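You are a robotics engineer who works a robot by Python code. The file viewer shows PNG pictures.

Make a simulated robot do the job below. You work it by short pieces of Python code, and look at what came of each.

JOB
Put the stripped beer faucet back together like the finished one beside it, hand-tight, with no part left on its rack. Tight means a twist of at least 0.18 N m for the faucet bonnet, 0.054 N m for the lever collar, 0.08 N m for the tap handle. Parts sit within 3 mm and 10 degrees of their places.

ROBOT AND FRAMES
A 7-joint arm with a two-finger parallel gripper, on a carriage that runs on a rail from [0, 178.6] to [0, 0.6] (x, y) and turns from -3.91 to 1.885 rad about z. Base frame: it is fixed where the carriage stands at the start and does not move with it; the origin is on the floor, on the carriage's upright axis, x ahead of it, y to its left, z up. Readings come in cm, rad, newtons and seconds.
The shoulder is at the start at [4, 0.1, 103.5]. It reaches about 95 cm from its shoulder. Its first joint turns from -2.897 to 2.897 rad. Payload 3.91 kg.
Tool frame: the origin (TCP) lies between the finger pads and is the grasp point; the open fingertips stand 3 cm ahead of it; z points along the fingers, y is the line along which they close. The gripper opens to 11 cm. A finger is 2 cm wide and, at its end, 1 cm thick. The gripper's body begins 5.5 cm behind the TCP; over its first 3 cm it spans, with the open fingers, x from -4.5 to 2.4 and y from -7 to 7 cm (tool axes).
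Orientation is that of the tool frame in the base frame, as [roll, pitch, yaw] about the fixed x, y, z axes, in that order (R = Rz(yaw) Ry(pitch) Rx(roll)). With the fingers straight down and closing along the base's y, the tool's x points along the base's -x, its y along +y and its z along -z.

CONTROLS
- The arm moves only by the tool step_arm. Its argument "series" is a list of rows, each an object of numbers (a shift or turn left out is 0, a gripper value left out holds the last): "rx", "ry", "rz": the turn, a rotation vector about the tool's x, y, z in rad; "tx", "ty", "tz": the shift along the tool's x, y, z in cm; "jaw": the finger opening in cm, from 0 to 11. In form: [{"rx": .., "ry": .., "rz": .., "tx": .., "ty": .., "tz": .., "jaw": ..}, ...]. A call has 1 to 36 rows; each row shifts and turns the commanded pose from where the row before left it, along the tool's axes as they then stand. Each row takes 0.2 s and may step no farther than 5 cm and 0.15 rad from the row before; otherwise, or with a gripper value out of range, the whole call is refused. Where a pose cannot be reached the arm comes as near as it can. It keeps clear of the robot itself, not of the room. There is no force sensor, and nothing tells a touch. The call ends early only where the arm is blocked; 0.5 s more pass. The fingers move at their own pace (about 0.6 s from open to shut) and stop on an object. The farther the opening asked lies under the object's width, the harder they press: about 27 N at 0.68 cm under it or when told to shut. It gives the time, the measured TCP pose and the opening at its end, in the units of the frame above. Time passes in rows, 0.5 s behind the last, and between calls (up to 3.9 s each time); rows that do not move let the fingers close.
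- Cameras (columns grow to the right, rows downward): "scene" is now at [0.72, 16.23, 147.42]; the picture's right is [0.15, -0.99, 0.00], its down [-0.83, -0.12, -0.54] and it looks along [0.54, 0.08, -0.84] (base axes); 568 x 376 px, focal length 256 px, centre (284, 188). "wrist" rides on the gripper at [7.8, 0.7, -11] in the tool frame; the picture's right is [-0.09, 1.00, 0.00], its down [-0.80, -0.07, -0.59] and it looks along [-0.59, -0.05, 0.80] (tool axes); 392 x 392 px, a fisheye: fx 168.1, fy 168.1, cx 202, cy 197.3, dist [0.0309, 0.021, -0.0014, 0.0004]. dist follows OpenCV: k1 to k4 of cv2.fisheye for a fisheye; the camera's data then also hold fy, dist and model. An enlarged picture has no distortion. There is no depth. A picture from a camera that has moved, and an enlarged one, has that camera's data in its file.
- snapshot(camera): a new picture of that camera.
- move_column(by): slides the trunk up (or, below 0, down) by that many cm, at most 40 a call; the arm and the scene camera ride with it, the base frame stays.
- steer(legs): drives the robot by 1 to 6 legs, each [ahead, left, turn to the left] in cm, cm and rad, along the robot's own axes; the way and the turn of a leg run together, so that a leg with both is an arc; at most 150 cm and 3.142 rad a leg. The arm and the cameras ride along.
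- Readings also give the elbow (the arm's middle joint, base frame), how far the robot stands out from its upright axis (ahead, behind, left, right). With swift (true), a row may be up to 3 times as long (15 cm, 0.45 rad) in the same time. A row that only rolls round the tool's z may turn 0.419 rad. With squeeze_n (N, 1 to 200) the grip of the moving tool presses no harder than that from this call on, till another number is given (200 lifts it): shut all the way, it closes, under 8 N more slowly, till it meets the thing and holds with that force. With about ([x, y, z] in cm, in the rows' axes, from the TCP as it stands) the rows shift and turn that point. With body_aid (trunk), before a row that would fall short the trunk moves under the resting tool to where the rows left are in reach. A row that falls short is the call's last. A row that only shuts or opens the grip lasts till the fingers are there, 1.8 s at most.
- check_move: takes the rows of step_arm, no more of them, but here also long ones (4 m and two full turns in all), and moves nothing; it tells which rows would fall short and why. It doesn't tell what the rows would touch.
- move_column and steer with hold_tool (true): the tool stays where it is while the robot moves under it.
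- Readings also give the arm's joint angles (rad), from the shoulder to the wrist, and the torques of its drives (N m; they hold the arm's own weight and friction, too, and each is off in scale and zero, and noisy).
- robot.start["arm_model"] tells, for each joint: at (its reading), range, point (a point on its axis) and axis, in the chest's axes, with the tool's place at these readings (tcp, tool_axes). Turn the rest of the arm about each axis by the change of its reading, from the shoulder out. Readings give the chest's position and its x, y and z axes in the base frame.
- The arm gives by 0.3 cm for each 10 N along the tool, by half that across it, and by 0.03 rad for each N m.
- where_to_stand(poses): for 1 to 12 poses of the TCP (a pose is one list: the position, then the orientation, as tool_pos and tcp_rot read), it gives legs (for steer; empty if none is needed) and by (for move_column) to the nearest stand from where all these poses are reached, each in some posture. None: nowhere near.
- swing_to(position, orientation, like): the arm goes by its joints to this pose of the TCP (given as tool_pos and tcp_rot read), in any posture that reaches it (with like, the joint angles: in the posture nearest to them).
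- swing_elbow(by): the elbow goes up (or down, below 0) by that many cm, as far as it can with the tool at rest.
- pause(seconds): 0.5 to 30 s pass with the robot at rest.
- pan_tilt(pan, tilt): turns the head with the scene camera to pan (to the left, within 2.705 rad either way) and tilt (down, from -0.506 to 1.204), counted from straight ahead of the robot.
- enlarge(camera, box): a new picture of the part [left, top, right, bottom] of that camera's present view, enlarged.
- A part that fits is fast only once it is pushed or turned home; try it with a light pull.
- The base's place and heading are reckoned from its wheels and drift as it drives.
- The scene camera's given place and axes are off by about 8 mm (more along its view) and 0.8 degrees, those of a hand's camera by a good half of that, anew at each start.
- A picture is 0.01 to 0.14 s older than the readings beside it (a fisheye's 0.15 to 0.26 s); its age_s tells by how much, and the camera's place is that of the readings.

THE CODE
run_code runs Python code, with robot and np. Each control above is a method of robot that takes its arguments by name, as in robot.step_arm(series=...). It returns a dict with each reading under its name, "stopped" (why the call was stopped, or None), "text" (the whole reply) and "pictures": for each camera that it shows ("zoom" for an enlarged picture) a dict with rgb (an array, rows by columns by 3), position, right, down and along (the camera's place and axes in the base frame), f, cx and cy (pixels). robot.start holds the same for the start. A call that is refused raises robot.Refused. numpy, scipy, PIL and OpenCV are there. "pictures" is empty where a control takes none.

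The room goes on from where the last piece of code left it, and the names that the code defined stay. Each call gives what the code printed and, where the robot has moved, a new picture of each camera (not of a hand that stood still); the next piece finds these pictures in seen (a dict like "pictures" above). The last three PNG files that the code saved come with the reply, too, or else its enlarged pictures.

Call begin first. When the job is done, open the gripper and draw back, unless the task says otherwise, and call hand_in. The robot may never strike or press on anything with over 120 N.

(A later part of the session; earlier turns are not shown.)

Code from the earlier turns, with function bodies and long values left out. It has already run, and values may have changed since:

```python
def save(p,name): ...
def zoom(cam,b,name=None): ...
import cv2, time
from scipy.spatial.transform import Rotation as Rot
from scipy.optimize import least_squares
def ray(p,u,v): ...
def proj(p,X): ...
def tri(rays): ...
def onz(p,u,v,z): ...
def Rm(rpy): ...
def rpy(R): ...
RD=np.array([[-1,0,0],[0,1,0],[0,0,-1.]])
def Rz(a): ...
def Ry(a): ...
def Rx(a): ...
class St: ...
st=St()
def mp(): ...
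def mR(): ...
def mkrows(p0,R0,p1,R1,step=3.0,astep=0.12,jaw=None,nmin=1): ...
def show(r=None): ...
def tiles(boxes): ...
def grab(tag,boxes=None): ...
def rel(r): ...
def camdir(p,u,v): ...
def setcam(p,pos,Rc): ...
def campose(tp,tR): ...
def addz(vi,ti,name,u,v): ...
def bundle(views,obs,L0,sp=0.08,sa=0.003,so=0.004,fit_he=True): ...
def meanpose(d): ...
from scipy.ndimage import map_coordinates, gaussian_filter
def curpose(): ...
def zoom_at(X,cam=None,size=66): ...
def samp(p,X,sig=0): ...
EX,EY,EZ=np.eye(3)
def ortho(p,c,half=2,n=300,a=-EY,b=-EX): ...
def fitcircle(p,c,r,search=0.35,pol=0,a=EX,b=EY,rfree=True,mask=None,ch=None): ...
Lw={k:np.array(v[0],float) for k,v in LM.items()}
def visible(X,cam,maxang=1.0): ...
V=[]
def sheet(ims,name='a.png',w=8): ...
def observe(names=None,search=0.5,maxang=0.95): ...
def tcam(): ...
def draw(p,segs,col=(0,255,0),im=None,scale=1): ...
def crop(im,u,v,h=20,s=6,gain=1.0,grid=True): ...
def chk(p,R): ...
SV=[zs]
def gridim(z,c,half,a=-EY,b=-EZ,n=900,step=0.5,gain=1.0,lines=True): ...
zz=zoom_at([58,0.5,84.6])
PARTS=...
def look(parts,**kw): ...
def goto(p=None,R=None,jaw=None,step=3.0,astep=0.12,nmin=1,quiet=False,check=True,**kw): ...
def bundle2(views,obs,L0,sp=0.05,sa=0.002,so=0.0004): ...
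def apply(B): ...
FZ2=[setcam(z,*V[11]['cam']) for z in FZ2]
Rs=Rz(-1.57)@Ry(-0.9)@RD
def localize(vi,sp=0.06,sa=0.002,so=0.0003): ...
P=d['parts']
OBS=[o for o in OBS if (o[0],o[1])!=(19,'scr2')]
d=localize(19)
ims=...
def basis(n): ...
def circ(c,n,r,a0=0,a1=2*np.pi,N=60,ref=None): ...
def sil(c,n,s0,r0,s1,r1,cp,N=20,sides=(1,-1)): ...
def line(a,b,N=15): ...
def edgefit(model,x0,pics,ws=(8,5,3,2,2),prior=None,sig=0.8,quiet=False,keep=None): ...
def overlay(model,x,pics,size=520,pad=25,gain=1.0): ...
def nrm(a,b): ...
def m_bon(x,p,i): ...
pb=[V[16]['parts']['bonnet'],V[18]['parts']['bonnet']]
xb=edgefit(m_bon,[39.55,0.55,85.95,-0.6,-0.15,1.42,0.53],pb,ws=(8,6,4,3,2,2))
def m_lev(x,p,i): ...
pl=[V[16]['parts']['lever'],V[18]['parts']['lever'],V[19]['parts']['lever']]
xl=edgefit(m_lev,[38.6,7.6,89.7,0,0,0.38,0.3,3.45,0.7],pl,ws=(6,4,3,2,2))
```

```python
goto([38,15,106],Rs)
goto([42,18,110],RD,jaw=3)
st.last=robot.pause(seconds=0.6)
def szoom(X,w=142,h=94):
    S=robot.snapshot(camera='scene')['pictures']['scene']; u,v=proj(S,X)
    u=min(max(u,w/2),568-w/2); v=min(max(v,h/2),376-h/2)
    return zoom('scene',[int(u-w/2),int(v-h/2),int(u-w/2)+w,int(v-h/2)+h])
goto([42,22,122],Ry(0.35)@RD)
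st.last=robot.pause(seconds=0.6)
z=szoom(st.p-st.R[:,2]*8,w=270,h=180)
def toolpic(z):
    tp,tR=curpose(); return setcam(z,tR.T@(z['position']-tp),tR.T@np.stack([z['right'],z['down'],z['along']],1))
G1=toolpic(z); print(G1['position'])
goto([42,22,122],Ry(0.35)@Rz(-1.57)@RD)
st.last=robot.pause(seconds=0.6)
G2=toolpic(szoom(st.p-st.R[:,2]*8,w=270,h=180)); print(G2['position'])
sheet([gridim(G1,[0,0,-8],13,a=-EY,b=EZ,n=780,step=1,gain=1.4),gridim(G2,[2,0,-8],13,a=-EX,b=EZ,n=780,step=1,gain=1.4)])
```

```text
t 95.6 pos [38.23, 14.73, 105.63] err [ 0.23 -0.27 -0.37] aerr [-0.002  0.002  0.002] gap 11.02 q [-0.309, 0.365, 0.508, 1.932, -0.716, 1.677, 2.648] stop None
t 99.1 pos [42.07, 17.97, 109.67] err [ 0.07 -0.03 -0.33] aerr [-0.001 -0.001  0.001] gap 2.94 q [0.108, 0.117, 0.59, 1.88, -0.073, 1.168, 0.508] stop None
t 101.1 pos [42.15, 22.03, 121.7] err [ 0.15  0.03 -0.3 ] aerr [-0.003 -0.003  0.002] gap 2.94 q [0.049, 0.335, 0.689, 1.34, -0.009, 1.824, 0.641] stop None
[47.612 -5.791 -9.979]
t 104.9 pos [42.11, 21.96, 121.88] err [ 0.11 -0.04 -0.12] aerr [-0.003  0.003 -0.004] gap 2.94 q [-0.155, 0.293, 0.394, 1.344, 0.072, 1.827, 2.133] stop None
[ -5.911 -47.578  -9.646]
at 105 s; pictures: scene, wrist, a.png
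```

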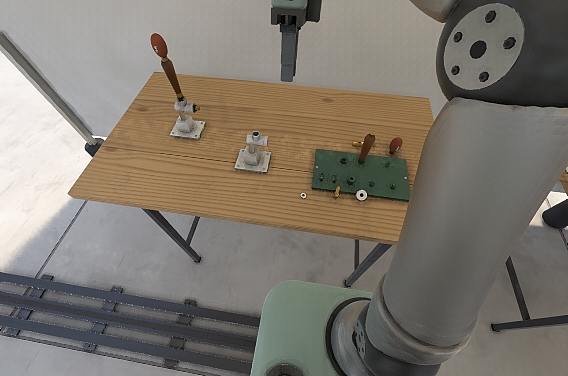

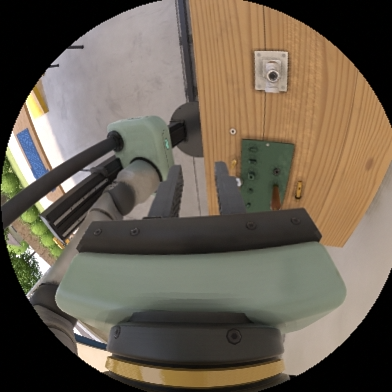

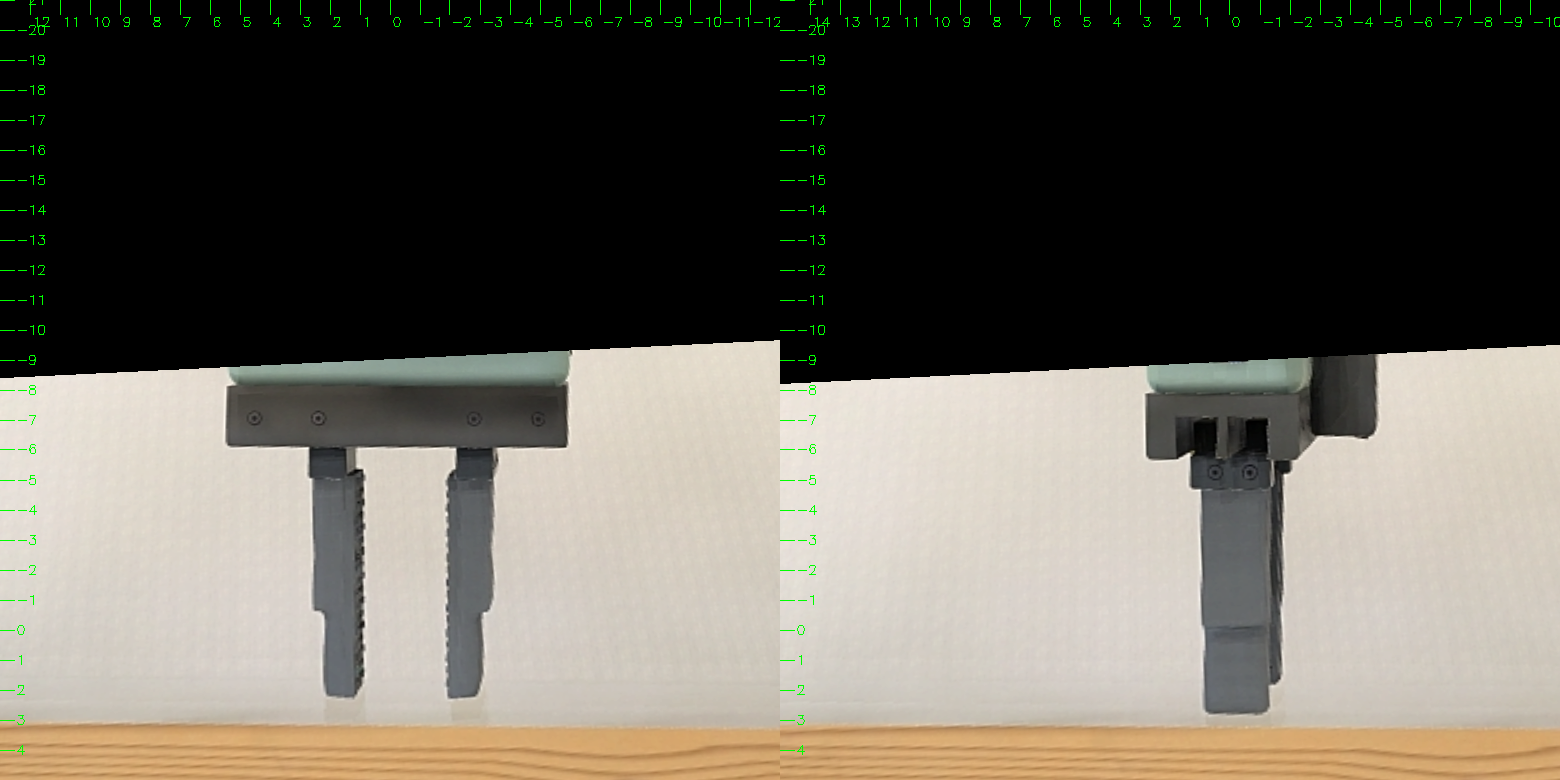

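```python
st.last=robot.pan_tilt(pan=0.147,tilt=0.55)
G2=toolpic(szoom(st.p-st.R[:,2]*9,w=284,h=188)); print(G2['position'])
goto([42,22,122],Ry(0.35)@RD)
st.last=robot.pause(seconds=0.6)
G1=toolpic(szoom(st.p-st.R[:,2]*9,w=284,h=188)); print(G1['position'])
sheet([gridim(G1,[0,0,-10],15,a=-EY,b=EZ,n=780,step=1,gain=1.2),gridim(G2,[2,0,-10],15,a=-EX,b=EZ,n=780,step=1,gain=1.2)])
st.last=robot.pan_tilt(pan=0.25,tilt=0.9)
```

```text
[ -5.578 -46.787 -14.157]
t 110.0 pos [42.23, 21.84, 121.87] err [ 0.23 -0.16 -0.13] aerr [-0.003  0.002  0.002] gap 2.94 q [0.038, 0.332, 0.67, 1.34, -0.002, 1.827, 0.634] stop None
[ 46.859  -5.463 -14.18 ]
at 112 s; pictures: scene, wrist, a.png
```

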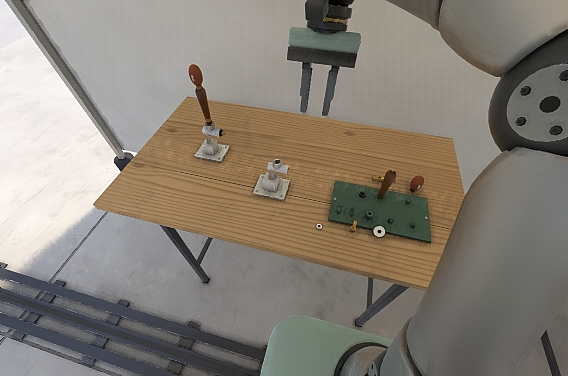

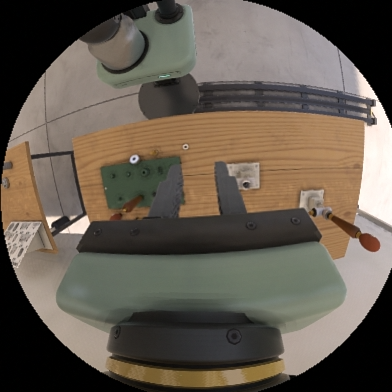

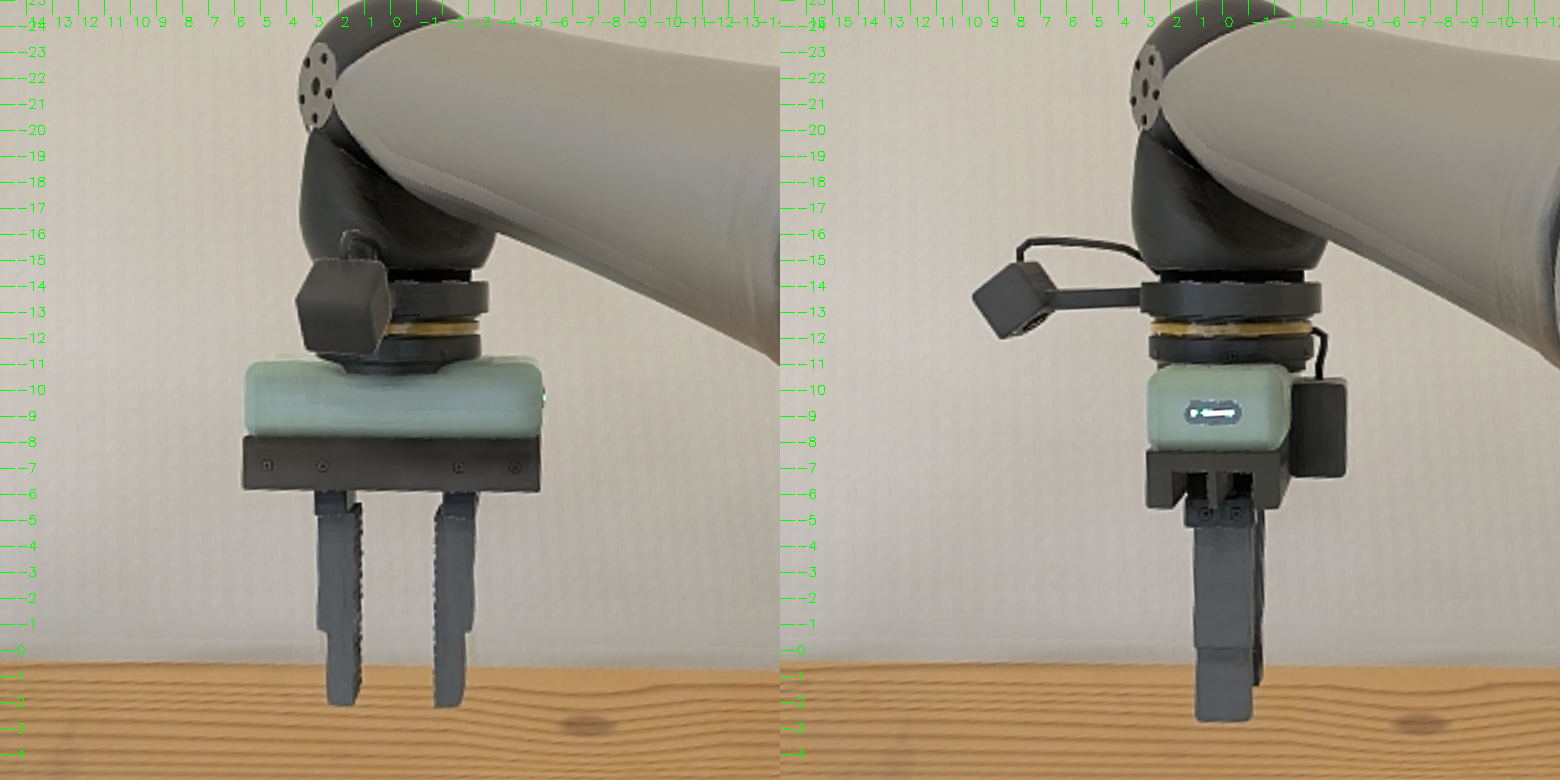

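```python
ims=[gridim(V[15]['parts']['htop'],[52,0,98.5],2.5,b=-EX,n=520),gridim(V[14]['parts']['htop'],[52,0,98.5],2.5,b=-EX,n=520),gridim(V[18]['parts']['handle'],[52,0,92],8,n=520),
 gridim(V[15]['parts']['ball'],[59,-8.5,88],3,b=-EX,n=520),gridim(V[14]['parts']['ball'],[59,-8.5,88],3,b=-EX,n=520),gridim(FZ2[1],[58.09,56.48,114],7,n=520),
 gridim(V[15]['parts']['collar'],[52,5.5,86],2,b=-EX,n=520),gridim(V[14]['parts']['collar'],[52,5.5,86],2,b=-EX,n=520),gridim(V[19]['parts']['collar'],[52,5.5,86],2,a=-EX,n=520,gain=1.5)]
sheet(ims,w=3)
```

```text
at 112 s; pictures: a.png
```

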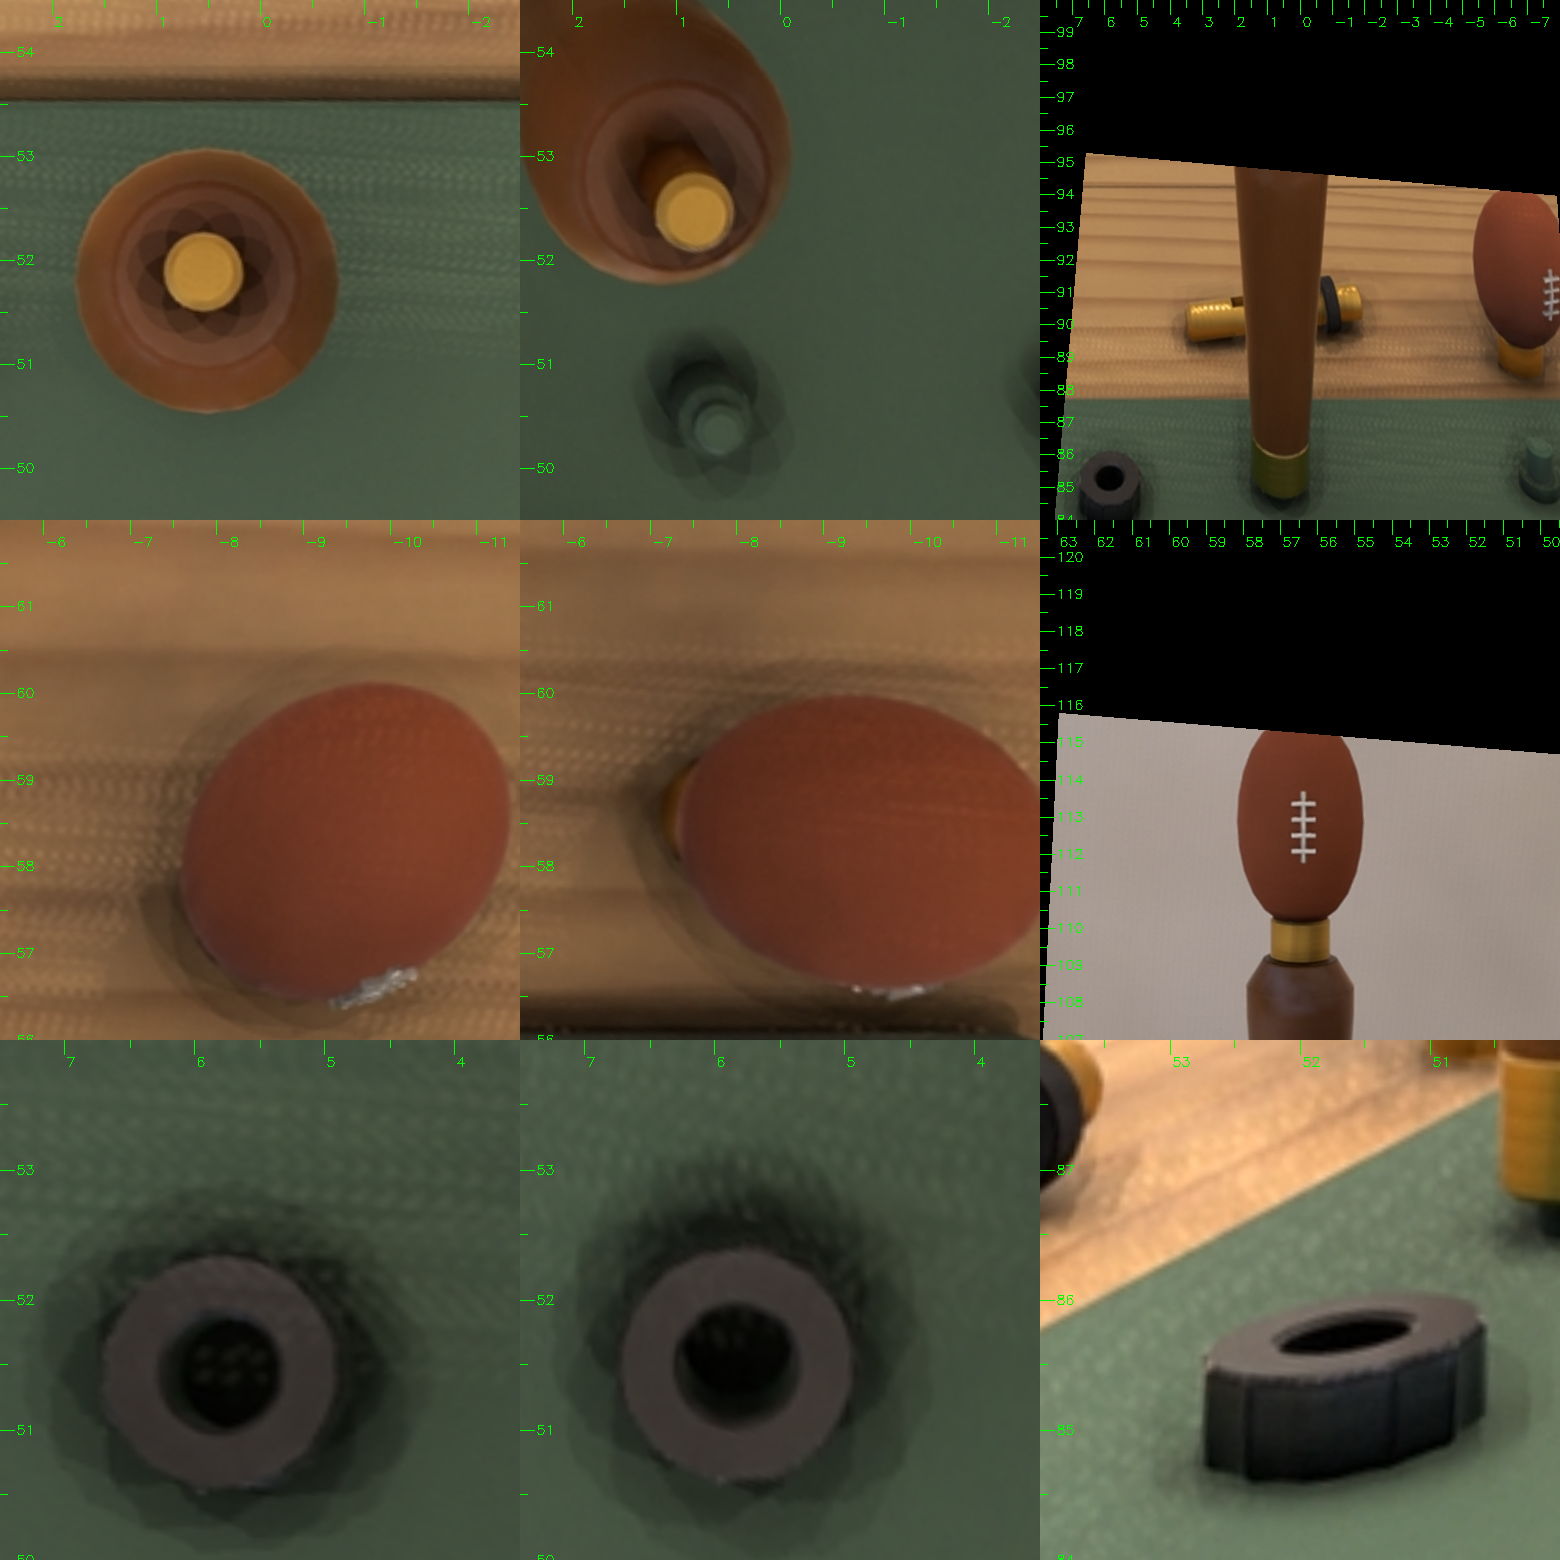

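```python
def shaft_frame(x):
    u=np.array([x[3],1,x[4]]);u/=np.linalg.norm(u); s=np.cross(u,EZ); s/=np.linalg.norm(s); w=np.cross(s,u)
    return u,np.cos(x[5])*w+np.sin(x[5])*s,np.cos(x[5])*s-np.sin(x[5])*w
def shaft_curves(c,u,w,s,cp,r,rs,sc,sl,sw,ln,parts='abcde'):
    out=[]
    if 'a' in parts: out+=sil(c,u,0.7,r,5.0,r,cp,N=30)
    if 'b' in parts: out+=sil(c,u,-0.4,rs,-0.1,rs,cp,N=5)
    if 'c' in parts:
        out.append(circ(c,u,rs,-1.2,1.2,16,ref=cp)); out.append(circ(c-0.5*u,u,rs,-1.2,1.2,16,ref=cp))
    if 'd' in parts:
        h=np.sqrt(r*r-sw*sw)
        for sg in (1,-1):
            out.append(line(c+(sc-sl*0.8)*u+sg*sw*s+h*w,c+(sc+sl*0.8)*u+sg*sw*s+h*w,8))
            out.append(circ(c+(sc+sg*sl)*u,u,r,-0.33,0.33,6,ref=c+w*50))
    return out
def m_sh(x,p,i):
    u,w,s=shaft_frame(x); return shaft_curves(x[:3],u,w,s,p['position'],*x[6:11],5.7)
zz=setcam(zz,*V[13]['cam'])
ps=[zz,V[14]['parts']['shaft'],V[15]['parts']['shaft']]
xs=edgefit(m_sh,[60.3,-2.45,84.9,-0.085,-0.06,0,0.62,0.95,3.45,0.4,0.27],ps,ws=(8,6,4,3,2,2))
ims=overlay(m_sh,xs,ps,pad=40)
u,w,s=shaft_frame(xs)
def framepic(p,o,R): return setcam(p,R.T@(p['position']-o),R.T@np.stack([p['right'],p['down'],p['along']],1))
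ims+=[gridim(framepic(p,xs[:3],np.stack([s,u,w],1)),[0,2,0],4.2,b=-EX,n=520) for p in ps]
sheet(ims,w=3)
```

```text
code31:12: RuntimeWarning: invalid value encountered in sqrt
  h=np.sqrt(r*r-sw*sw)
x [60.083 -2.304 85.036 -0.092 -0.068 -0.005  0.632  0.936  3.241  0.379  0.277] 
 sd [0.004 0.004 0.013 0.001 0.005 0.007 0.002 0.005 0.006 0.005 0.004] med 0.152 inl 0.92
at 112 s; pictures: a.png
```

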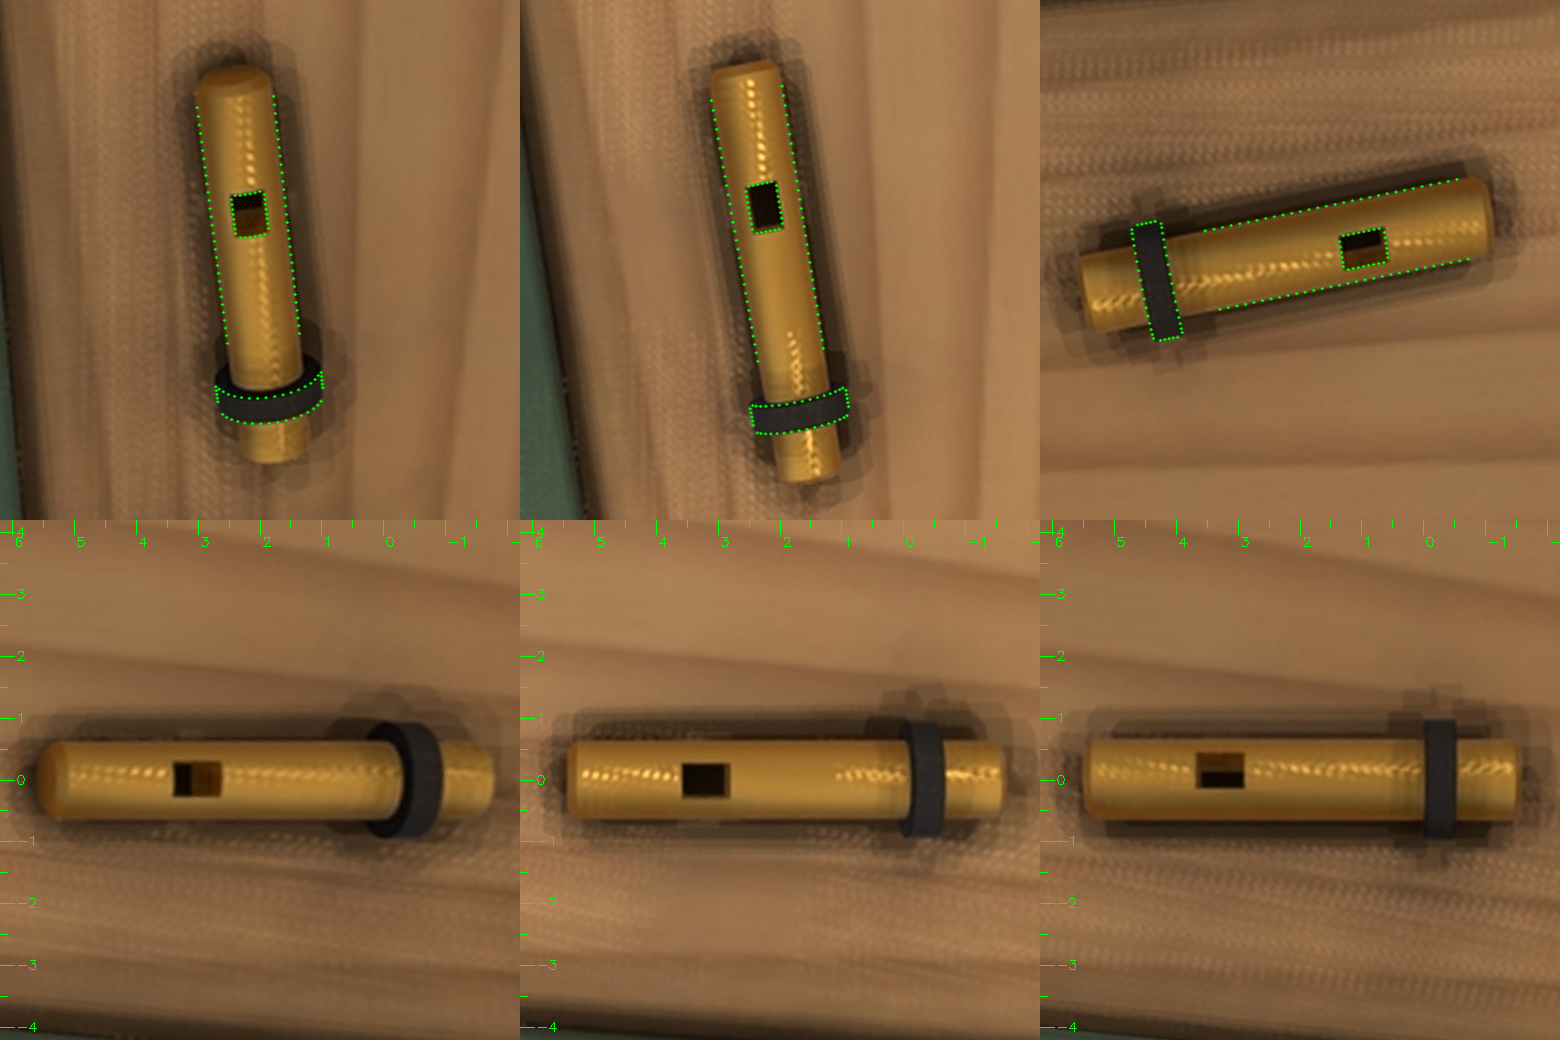

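```python
PARTS.update(mouth=[48,28.3,94.15],neck=[48,31.56,96.9])
ims=[]
goto([47,20,108],RD,jaw=11)
for p,R in [([48,21,101],Rz(1.57)@Ry(-0.6)@RD),([48.9,28,102.5],Rz(1.57)@RD),([49,30.5,102.5],RD),([47.2,27,102.5],Rz(-1.57)@RD)]:
    goto(p,R); ims+=look(['mouth','neck'],names=['washer','scr1','b1','b2','b3','b4'],search=0.3); localize(len(V)-1)
sheet(ims,'b.png',w=10)
sheet([V[i]['parts'][k]['rgb'] for k in ('mouth','neck') for i in range(-4,0)],w=4)
```

```text
t 113.3 pos [47.28, 19.6, 107.8] err [ 0.28 -0.4  -0.2 ] aerr [-0.004  0.001 -0.002] gap 10.96 q [0.066, 0.291, 0.597, 1.737, -0.18, 1.169, 0.581] stop None
t 116.5 pos [48.01, 21.03, 100.74] err [ 0.01  0.03 -0.26] aerr [ 0.002 -0.     0.003] gap 10.96 q [0.7, 0.606, 1.176, 1.972, 0.014, 0.689, -1.243] stop None
view 20 n 4 true-cmd [ 0.046 -0.046 -0.222] [-0.959  0.35   1.787] res [0.334 0.12  0.232 0.078]
t 118.5 pos [49.06, 27.81, 102.24] err [ 0.16 -0.19 -0.26] aerr [-0.008 -0.001  0.001] gap 10.96 q [-0.007, 0.543, 0.766, 1.627, -0.41, 1.143, -0.696] stop None
view 21 n 6 true-cmd [ 0.134 -0.081 -0.251] [-4.161 -1.677  2.13 ] res [0.147 0.098 0.24  0.184 0.409 0.373]
t 122.4 pos [49.06, 30.53, 102.31] err [ 0.06  0.03 -0.19] aerr [-0.002  0.003 -0.006] gap 10.96 q [-0.302, 0.499, 0.401, 1.569, -0.206, 1.121, 0.756] stop None
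view 22 n 5 true-cmd [ 0.084 -0.09  -0.211] [-1.219  2.547 -3.691] res [0.162 0.325 0.063 0.06  0.18 ]
t 126.3 pos [47.3, 26.98, 102.19] err [ 0.1  -0.02 -0.31] aerr [-0.007  0.005 -0.004] gap 10.96 q [-0.476, 0.389, 0.101, 1.698, -0.047, 1.065, 2.166] stop None
view 23 n 4 true-cmd [ 0.056 -0.151 -0.225] [-4.626  3.231 -0.71 ] res [0.195 0.413 0.752 0.638]
at 127 s; pictures: scene, wrist, b.png, a.png
```

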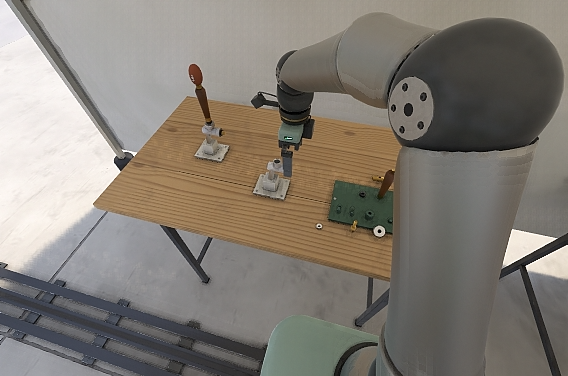

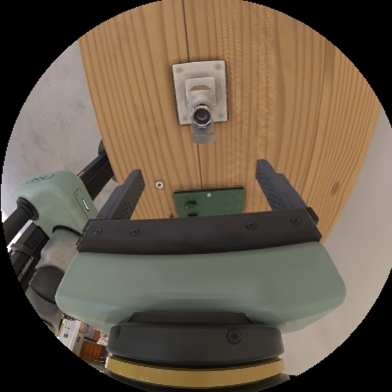

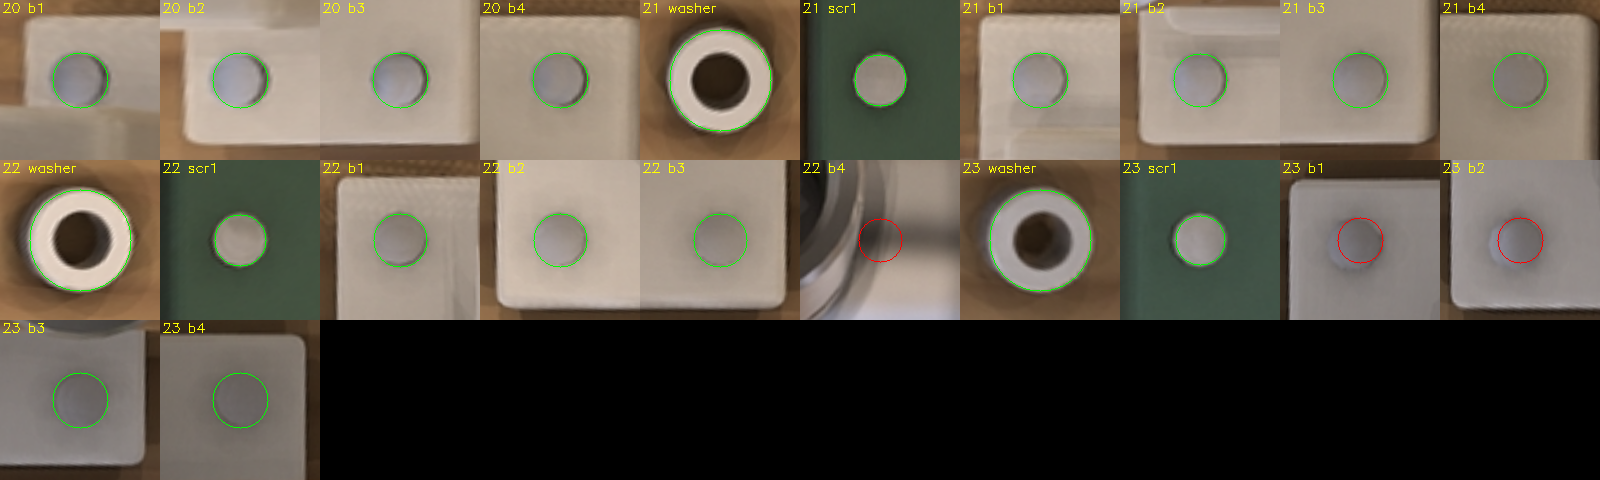

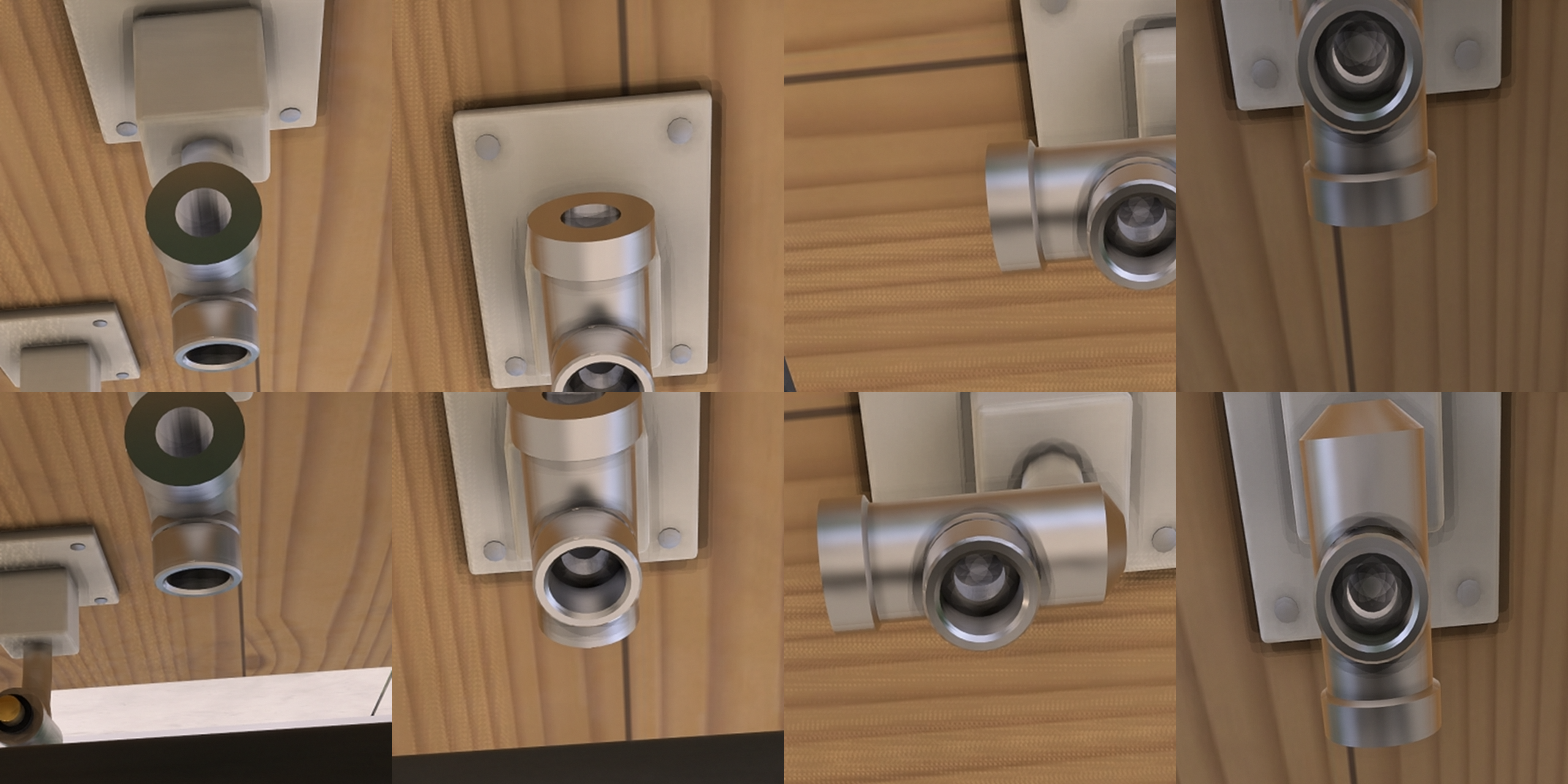

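```python
st.p=st.p+np.array([0.08,-0.09,-0.22]); st.R=Rot.from_rotvec([-0.003,0.001,0]).as_matrix()@st.R
def m_mouth(x,p,i):
    c=x[:3]; cp=p['position']
    if i<2: return [circ(c,EY,x[3]),circ(c,EY,x[4],N=40)]+sil(c,EY,0.15,x[3],0.8,x[3],cp,N=6)
    return [circ(c,EY,x[3],-1.3,1.3,30,ref=cp)]+sil(c,EY,0.15,x[3],0.8,x[3],cp,N=8)
pm_=[V[i]['parts']['mouth'] for i in (20,21,22,23)]+[SV[0][0]]
xm=edgefit(m_mouth,[48,28.25,94.2,1.5,0.7],pm_,ws=(8,6,4,3,2,2))
def m_neck(x,p,i):
    c=x[:3]; cp=p['position']
    return [circ(c,EZ,x[3])]+([circ(c-[0,0,x[5]],EZ,x[4],np.pi-1.3,np.pi+1.3,30,ref=cp)])+(sil(c,EZ,-1.0,x[4],-0.3,x[4],cp,N=8) if i in(0,4) else [])
pn=[V[i]['parts']['neck'] for i in (20,21,22,23)]+[SV[0][0]]
xn=edgefit(m_neck,[48,31.56,96.9,0.85,1.15,0.1],pn,ws=(8,6,4,3,2,2))
sheet(overlay(m_mouth,xm,pm_,size=380)+overlay(m_neck,xn,pn,size=380),w=5)
```

```text
x [47.996 28.35  94.069  1.408  0.677] 
 sd [0.002 0.002 0.002 0.002 0.002] med 0.205 inl 0.9
x [47.977 31.537 96.457  0.81   1.139 -0.019] 
 sd [0.002 0.002 0.003 0.002 0.004 0.006] med 0.56 inl 0.55
at 127 s; pictures: a.png
```

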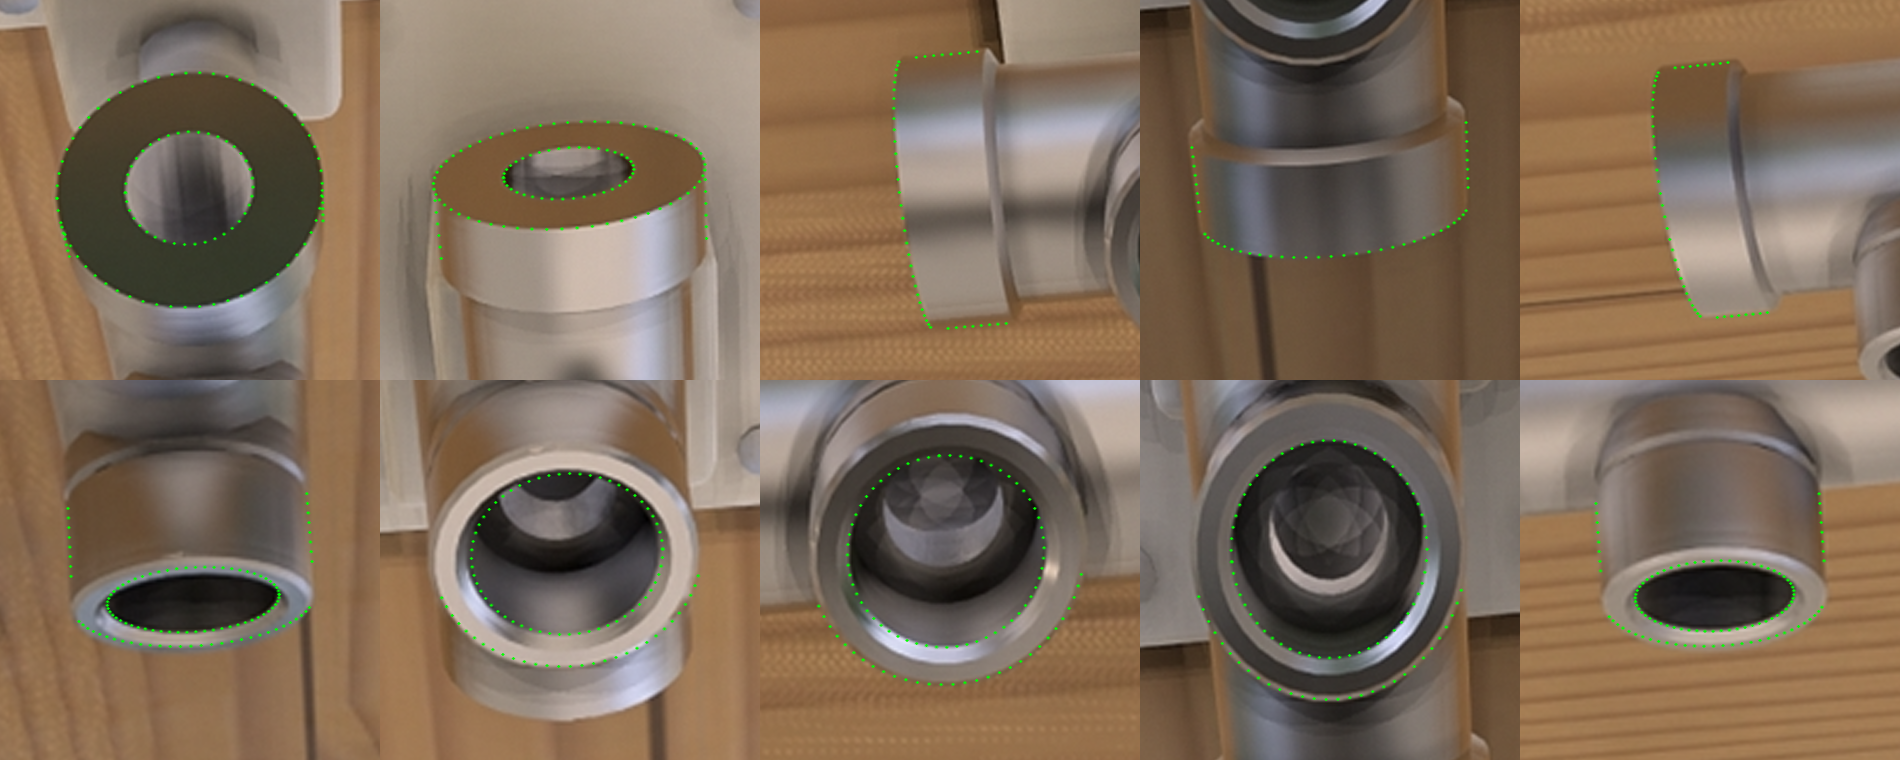

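```python
MOUTH=xm[:3].copy(); NECK=np.array([47.995,31.55,96.5])
u,w,s=shaft_frame(np.r_[xs[:4],-0.06,0]); SO=np.array([60.083,-2.304,85.0])
Rg=np.stack([u,np.cross(-w,u),-w],1); pg=SO+1.2*u+2.35*w
print(pg,np.linalg.det(Rg))
goto([50,22,108],Rz(-1.57)@RD)
goto([pg[0],pg[1]+0.5,106],Rg,jaw=2.8)
goto([pg[0],pg[1]+0.3,97],Rg,step=2)
st.last=robot.pause(seconds=0.6)
print(st.last['joint torques'])
z=szoom([56,0,95],w=120,h=80); save(z,'b.png')
```

```text
[59.961 -0.972 87.274] 0.9999999999999993
t 128.0 pos [50.05, 22.21, 107.84] err [ 0.05  0.21 -0.16] aerr [-0.004 -0.004 -0.002] gap 10.96 q [-0.393, 0.337, 0.073, 1.609, -0.031, 1.194, 2.044] stop None
t 130.2 pos [59.82, -0.52, 106.14] err [-0.141 -0.048  0.14 ] aerr [0.001 0.004 0.004] gap 2.81 q [-0.044, 0.476, -0.049, 1.452, -0.04, 1.211, 1.491] stop None
t 131.6 pos [59.94, -0.56, 96.99] err [-0.021  0.112 -0.01 ] aerr [-0.002  0.003  0.003] gap 2.81 q [-0.024, 0.564, -0.021, 1.573, -0.059, 1.004, 1.515] stop None
[0.67, -19.89, 1.71, -8.11, 0.0, 0.07, 0.02]
at 132 s; pictures: scene, wrist, b.png
```

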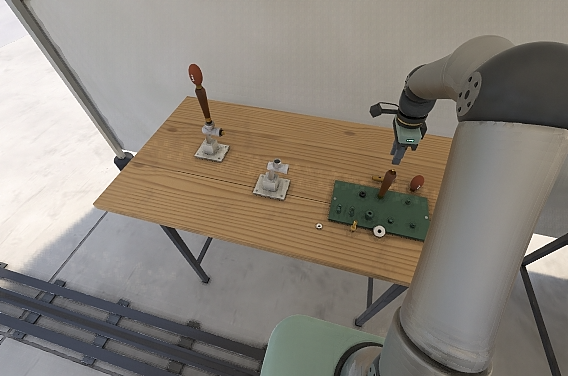

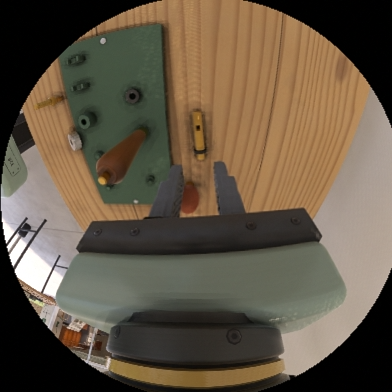

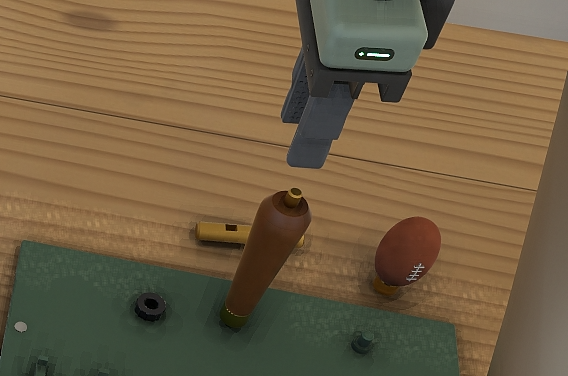

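```python
def tz(X,size=66):
    """zoom at tool-frame point; picture in tool frame"""
    return zoom_at(np.array(X,float),tcam(),size)
def totool(X):
    tp,tR=curpose(); return (np.asarray(X)-tp)@tR
def sh_tool(x):
    u=np.array([1,x[3],x[4]]);u/=np.linalg.norm(u); s=np.cross(u,-EZ); s/=np.linalg.norm(s); w=np.cross(s,u)
    return u,np.cos(x[5])*w+np.sin(x[5])*s,np.cos(x[5])*s-np.sin(x[5])*w
SD=[0.632,0.936,3.241,0.379,0.277]
def m_sht(x,p,i):
    u,w,s=sh_tool(x); return shaft_curves(x[:3],u,w,s,p['position'],*SD,5.5)
goto(pg-3.2*Rg[:,2],Rg,step=1.5)
st.last=robot.pause(seconds=0.6)
print(st.last['joint torques'])
o=totool(SO); print(o)
z=tz(o+[2,0,0],size=80)
x=edgefit(m_sht,[*o,0,0,0],[z],ws=(10,6,4,3,2,2),prior=[0.3,0.3,0.05,0.05,0.01,0.05])
zh=tz(totool([52,0.6,96]),size=110)
ims=overlay(m_sht,x,[z],pad=60)
ims.append(cv2.resize(draw(zh,[totool(circ(np.array([52,0.6,95.5]),EZ,1.45)),totool(circ(np.array([52,0.6,97.3]),EZ,0.4))]),(520,520)))
sheet(ims); save(szoom([56,0,95],w=120,h=80),'b.png')
```

```text
t 133.5 pos [59.86, -0.79, 90.47] err [-0.083 -0.008  0.001] aerr [-0.002  0.004  0.003] gap 2.81 q [-0.026, 0.651, -0.03, 1.627, -0.058, 0.864, 1.517] stop None
[0.63, -20.7, 1.7, -7.59, 0.0, 0.09, 0.03]
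[-1.194  0.036  5.572]
x [-1.176  0.075  5.611  0.002  0.008 -0.001] 
 sd [0.017 0.003 0.026 0.001 0.006 0.01 ] med 0.129 inl 0.87
at 134 s; pictures: scene, wrist, a.png, b.png
```

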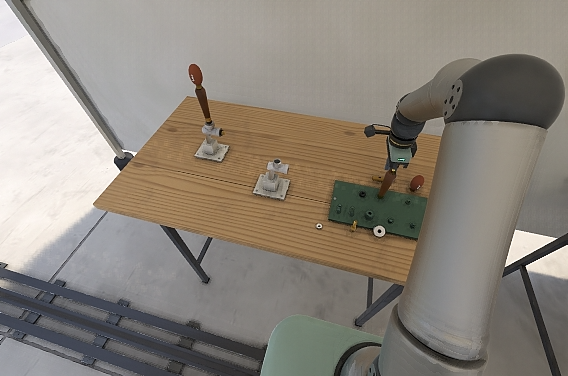

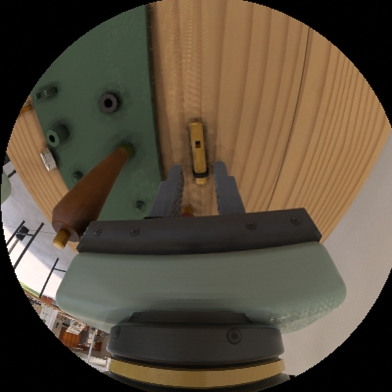

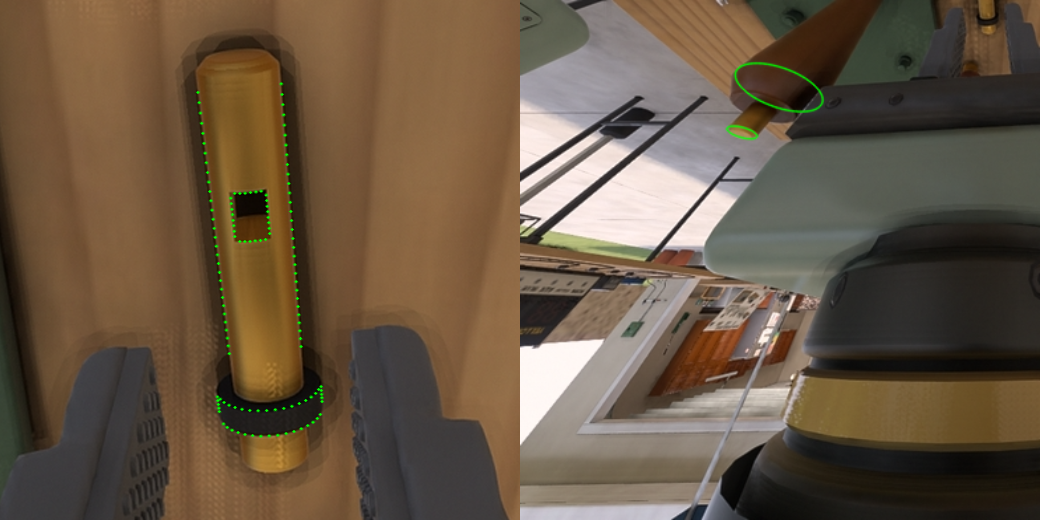

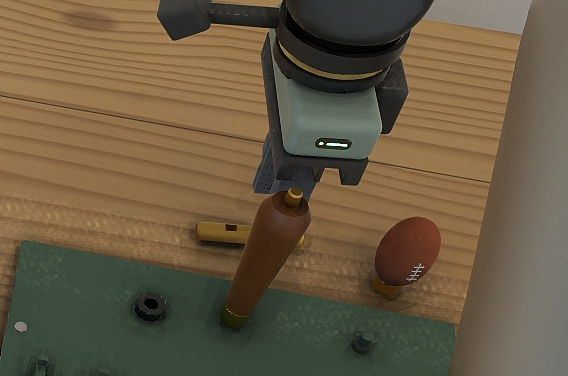

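```python
def tmove(d,rv=(0,0,0),**kw):
    return goto(st.p+st.R@np.array(d,float),st.R@Rot.from_rotvec(rv).as_matrix(),**kw)
def settle(t=0.6):
    st.last=robot.pause(seconds=t); return np.array(st.last['joint torques'])
tmove([0,0.06,3.22],step=0.8)
print(settle())
z=tz([0.8,0,2.35],size=90)
x=edgefit(m_sht,[-1.2,0,2.35,0,0,0],[z],ws=(8,6,4,3,2,2),prior=[0.3,0.3,0.05,0.05,0.01,0.05])
ims=overlay(m_sht,x,[z],pad=60)
if abs(x[1])<0.12 and abs(x[0]+1.2)<0.12:
    goto(jaw=1.6,nmin=3,quiet=True)
    r=goto(jaw=0,squeeze_n=20); print(settle(1.0), st.last['finger_gap'])
    z=tz([0.8,0,2.35],size=90)
    x=edgefit(m_sht,x,[z],ws=(8,6,4,3,2,2),prior=[0.3,0.3,0.05,0.05,0.01,0.05])
    ims+=overlay(m_sht,x,[z],pad=60)
sheet(ims)
```

```text
t 135.4 pos [59.88, -0.71, 87.13] err [-0.141  0.257 -0.124] aerr [-0.002  0.003  0.003] gap 2.81 q [-0.031, 0.702, -0.033, 1.641, -0.054, 0.799, 1.52] stop None
[  0.7  -20.93   1.63  -7.2   -0.01   0.08   0.03]
x [-1.476  0.05   2.369  0.001  0.009  0.01 ] 
 sd [0.016 0.003 0.019 0.001 0.005 0.007] med 0.087 inl 0.85
at 136 s; pictures: scene, wrist, a.png
```

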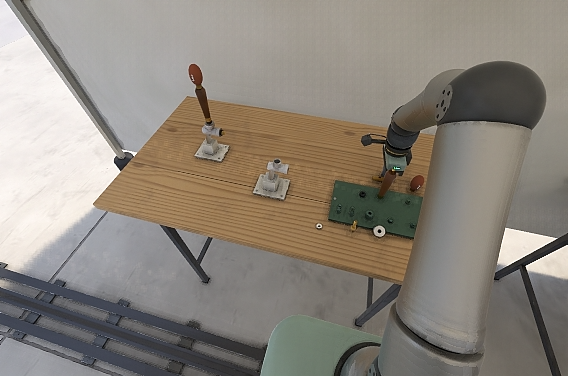

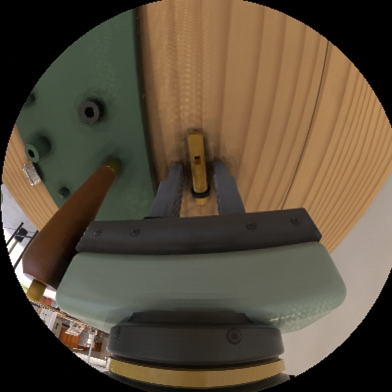

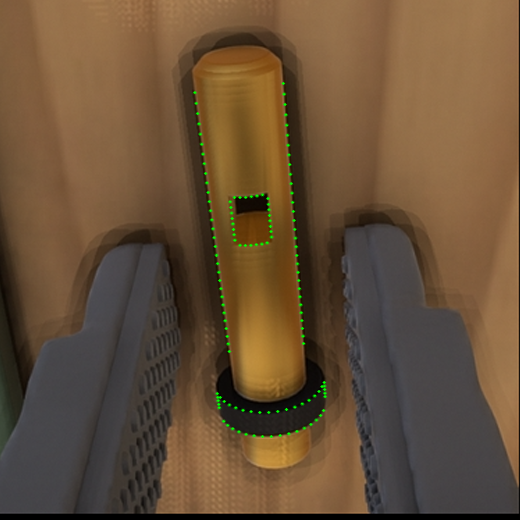

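```python
def meas(x0):
    settle(0.6); z=tz([0.8,0,2.35],size=90)
    return edgefit(m_sht,x0,[z],ws=(10,6,4,3,2,2),prior=[0.3,0.3,0.05,0.05,0.01,0.05],quiet=True),z
for d in ([0,0,0],[-0.1,0,0],[-0.1,0,0],[-0.1,0,0],[0,0.05,0],[0.05,0,0],[0,0,0]):
    tmove(d,quiet=True); x,z=meas(x); print(d,x,mp()-st.p,st.last['joint angles'],st.last['joint torques'])
```

```text
[0, 0, 0] [-1.479  0.048  2.372  0.001  0.01   0.01 ] [-0.141  0.237 -0.124] [-0.031, 0.702, -0.033, 1.641, -0.054, 0.798, 1.52] [0.66, -20.8, 1.61, -7.17, -0.02, 0.08, 0.03]
[-0.1, 0, 0] [-1.265  0.117  2.36   0.001  0.009  0.004] [-0.11   0.117 -0.1  ] [-0.028, 0.7, -0.033, 1.642, -0.054, 0.798, 1.517] [0.65, -20.76, 1.63, -7.3, -0.01, 0.07, 0.04]
[-0.1, 0, 0] [-1.16   0.101  2.347  0.001  0.008  0.001] [-0.189  0.136 -0.076] [-0.026, 0.702, -0.033, 1.642, -0.054, 0.798, 1.515] [0.65, -20.76, 1.62, -7.21, -0.01, 0.08, 0.03]
[-0.1, 0, 0] [-0.964  0.069  2.336  0.001  0.007  0.003] [-0.108 -0.065 -0.152] [-0.023, 0.702, -0.033, 1.641, -0.054, 0.798, 1.511] [0.65, -20.86, 1.61, -7.23, 0.0, 0.08, 0.03]
[0, 0.05, 0] [-0.984 -0.031  2.34   0.001  0.008  0.002] [-0.098  0.031 -0.192] [-0.023, 0.703, -0.035, 1.635, -0.054, 0.801, 1.511] [0.54, -21.24, 1.55, -7.56, 0.03, 0.13, -0.01]
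[0.05, 0, 0] [-1.063  0.079  2.4    0.001  0.009  0.003] [-0.213  0.061  0.001] [-0.024, 0.702, -0.035, 1.641, -0.054, 0.799, 1.513] [0.64, -20.82, 1.59, -7.31, 0.0, 0.07, 0.03]
[0, 0, 0] [-1.066  0.079  2.401  0.001  0.009  0.002] [-0.213  0.061  0.001] [-0.024, 0.702, -0.035, 1.641, -0.054, 0.799, 1.513] [0.65, -20.86, 1.55, -7.28, 0.0, 0.08, 0.02]
at 143 s; pictures: scene, wrist, 411_zoom.png, 415_zoom.png, 419_zoom.png
```

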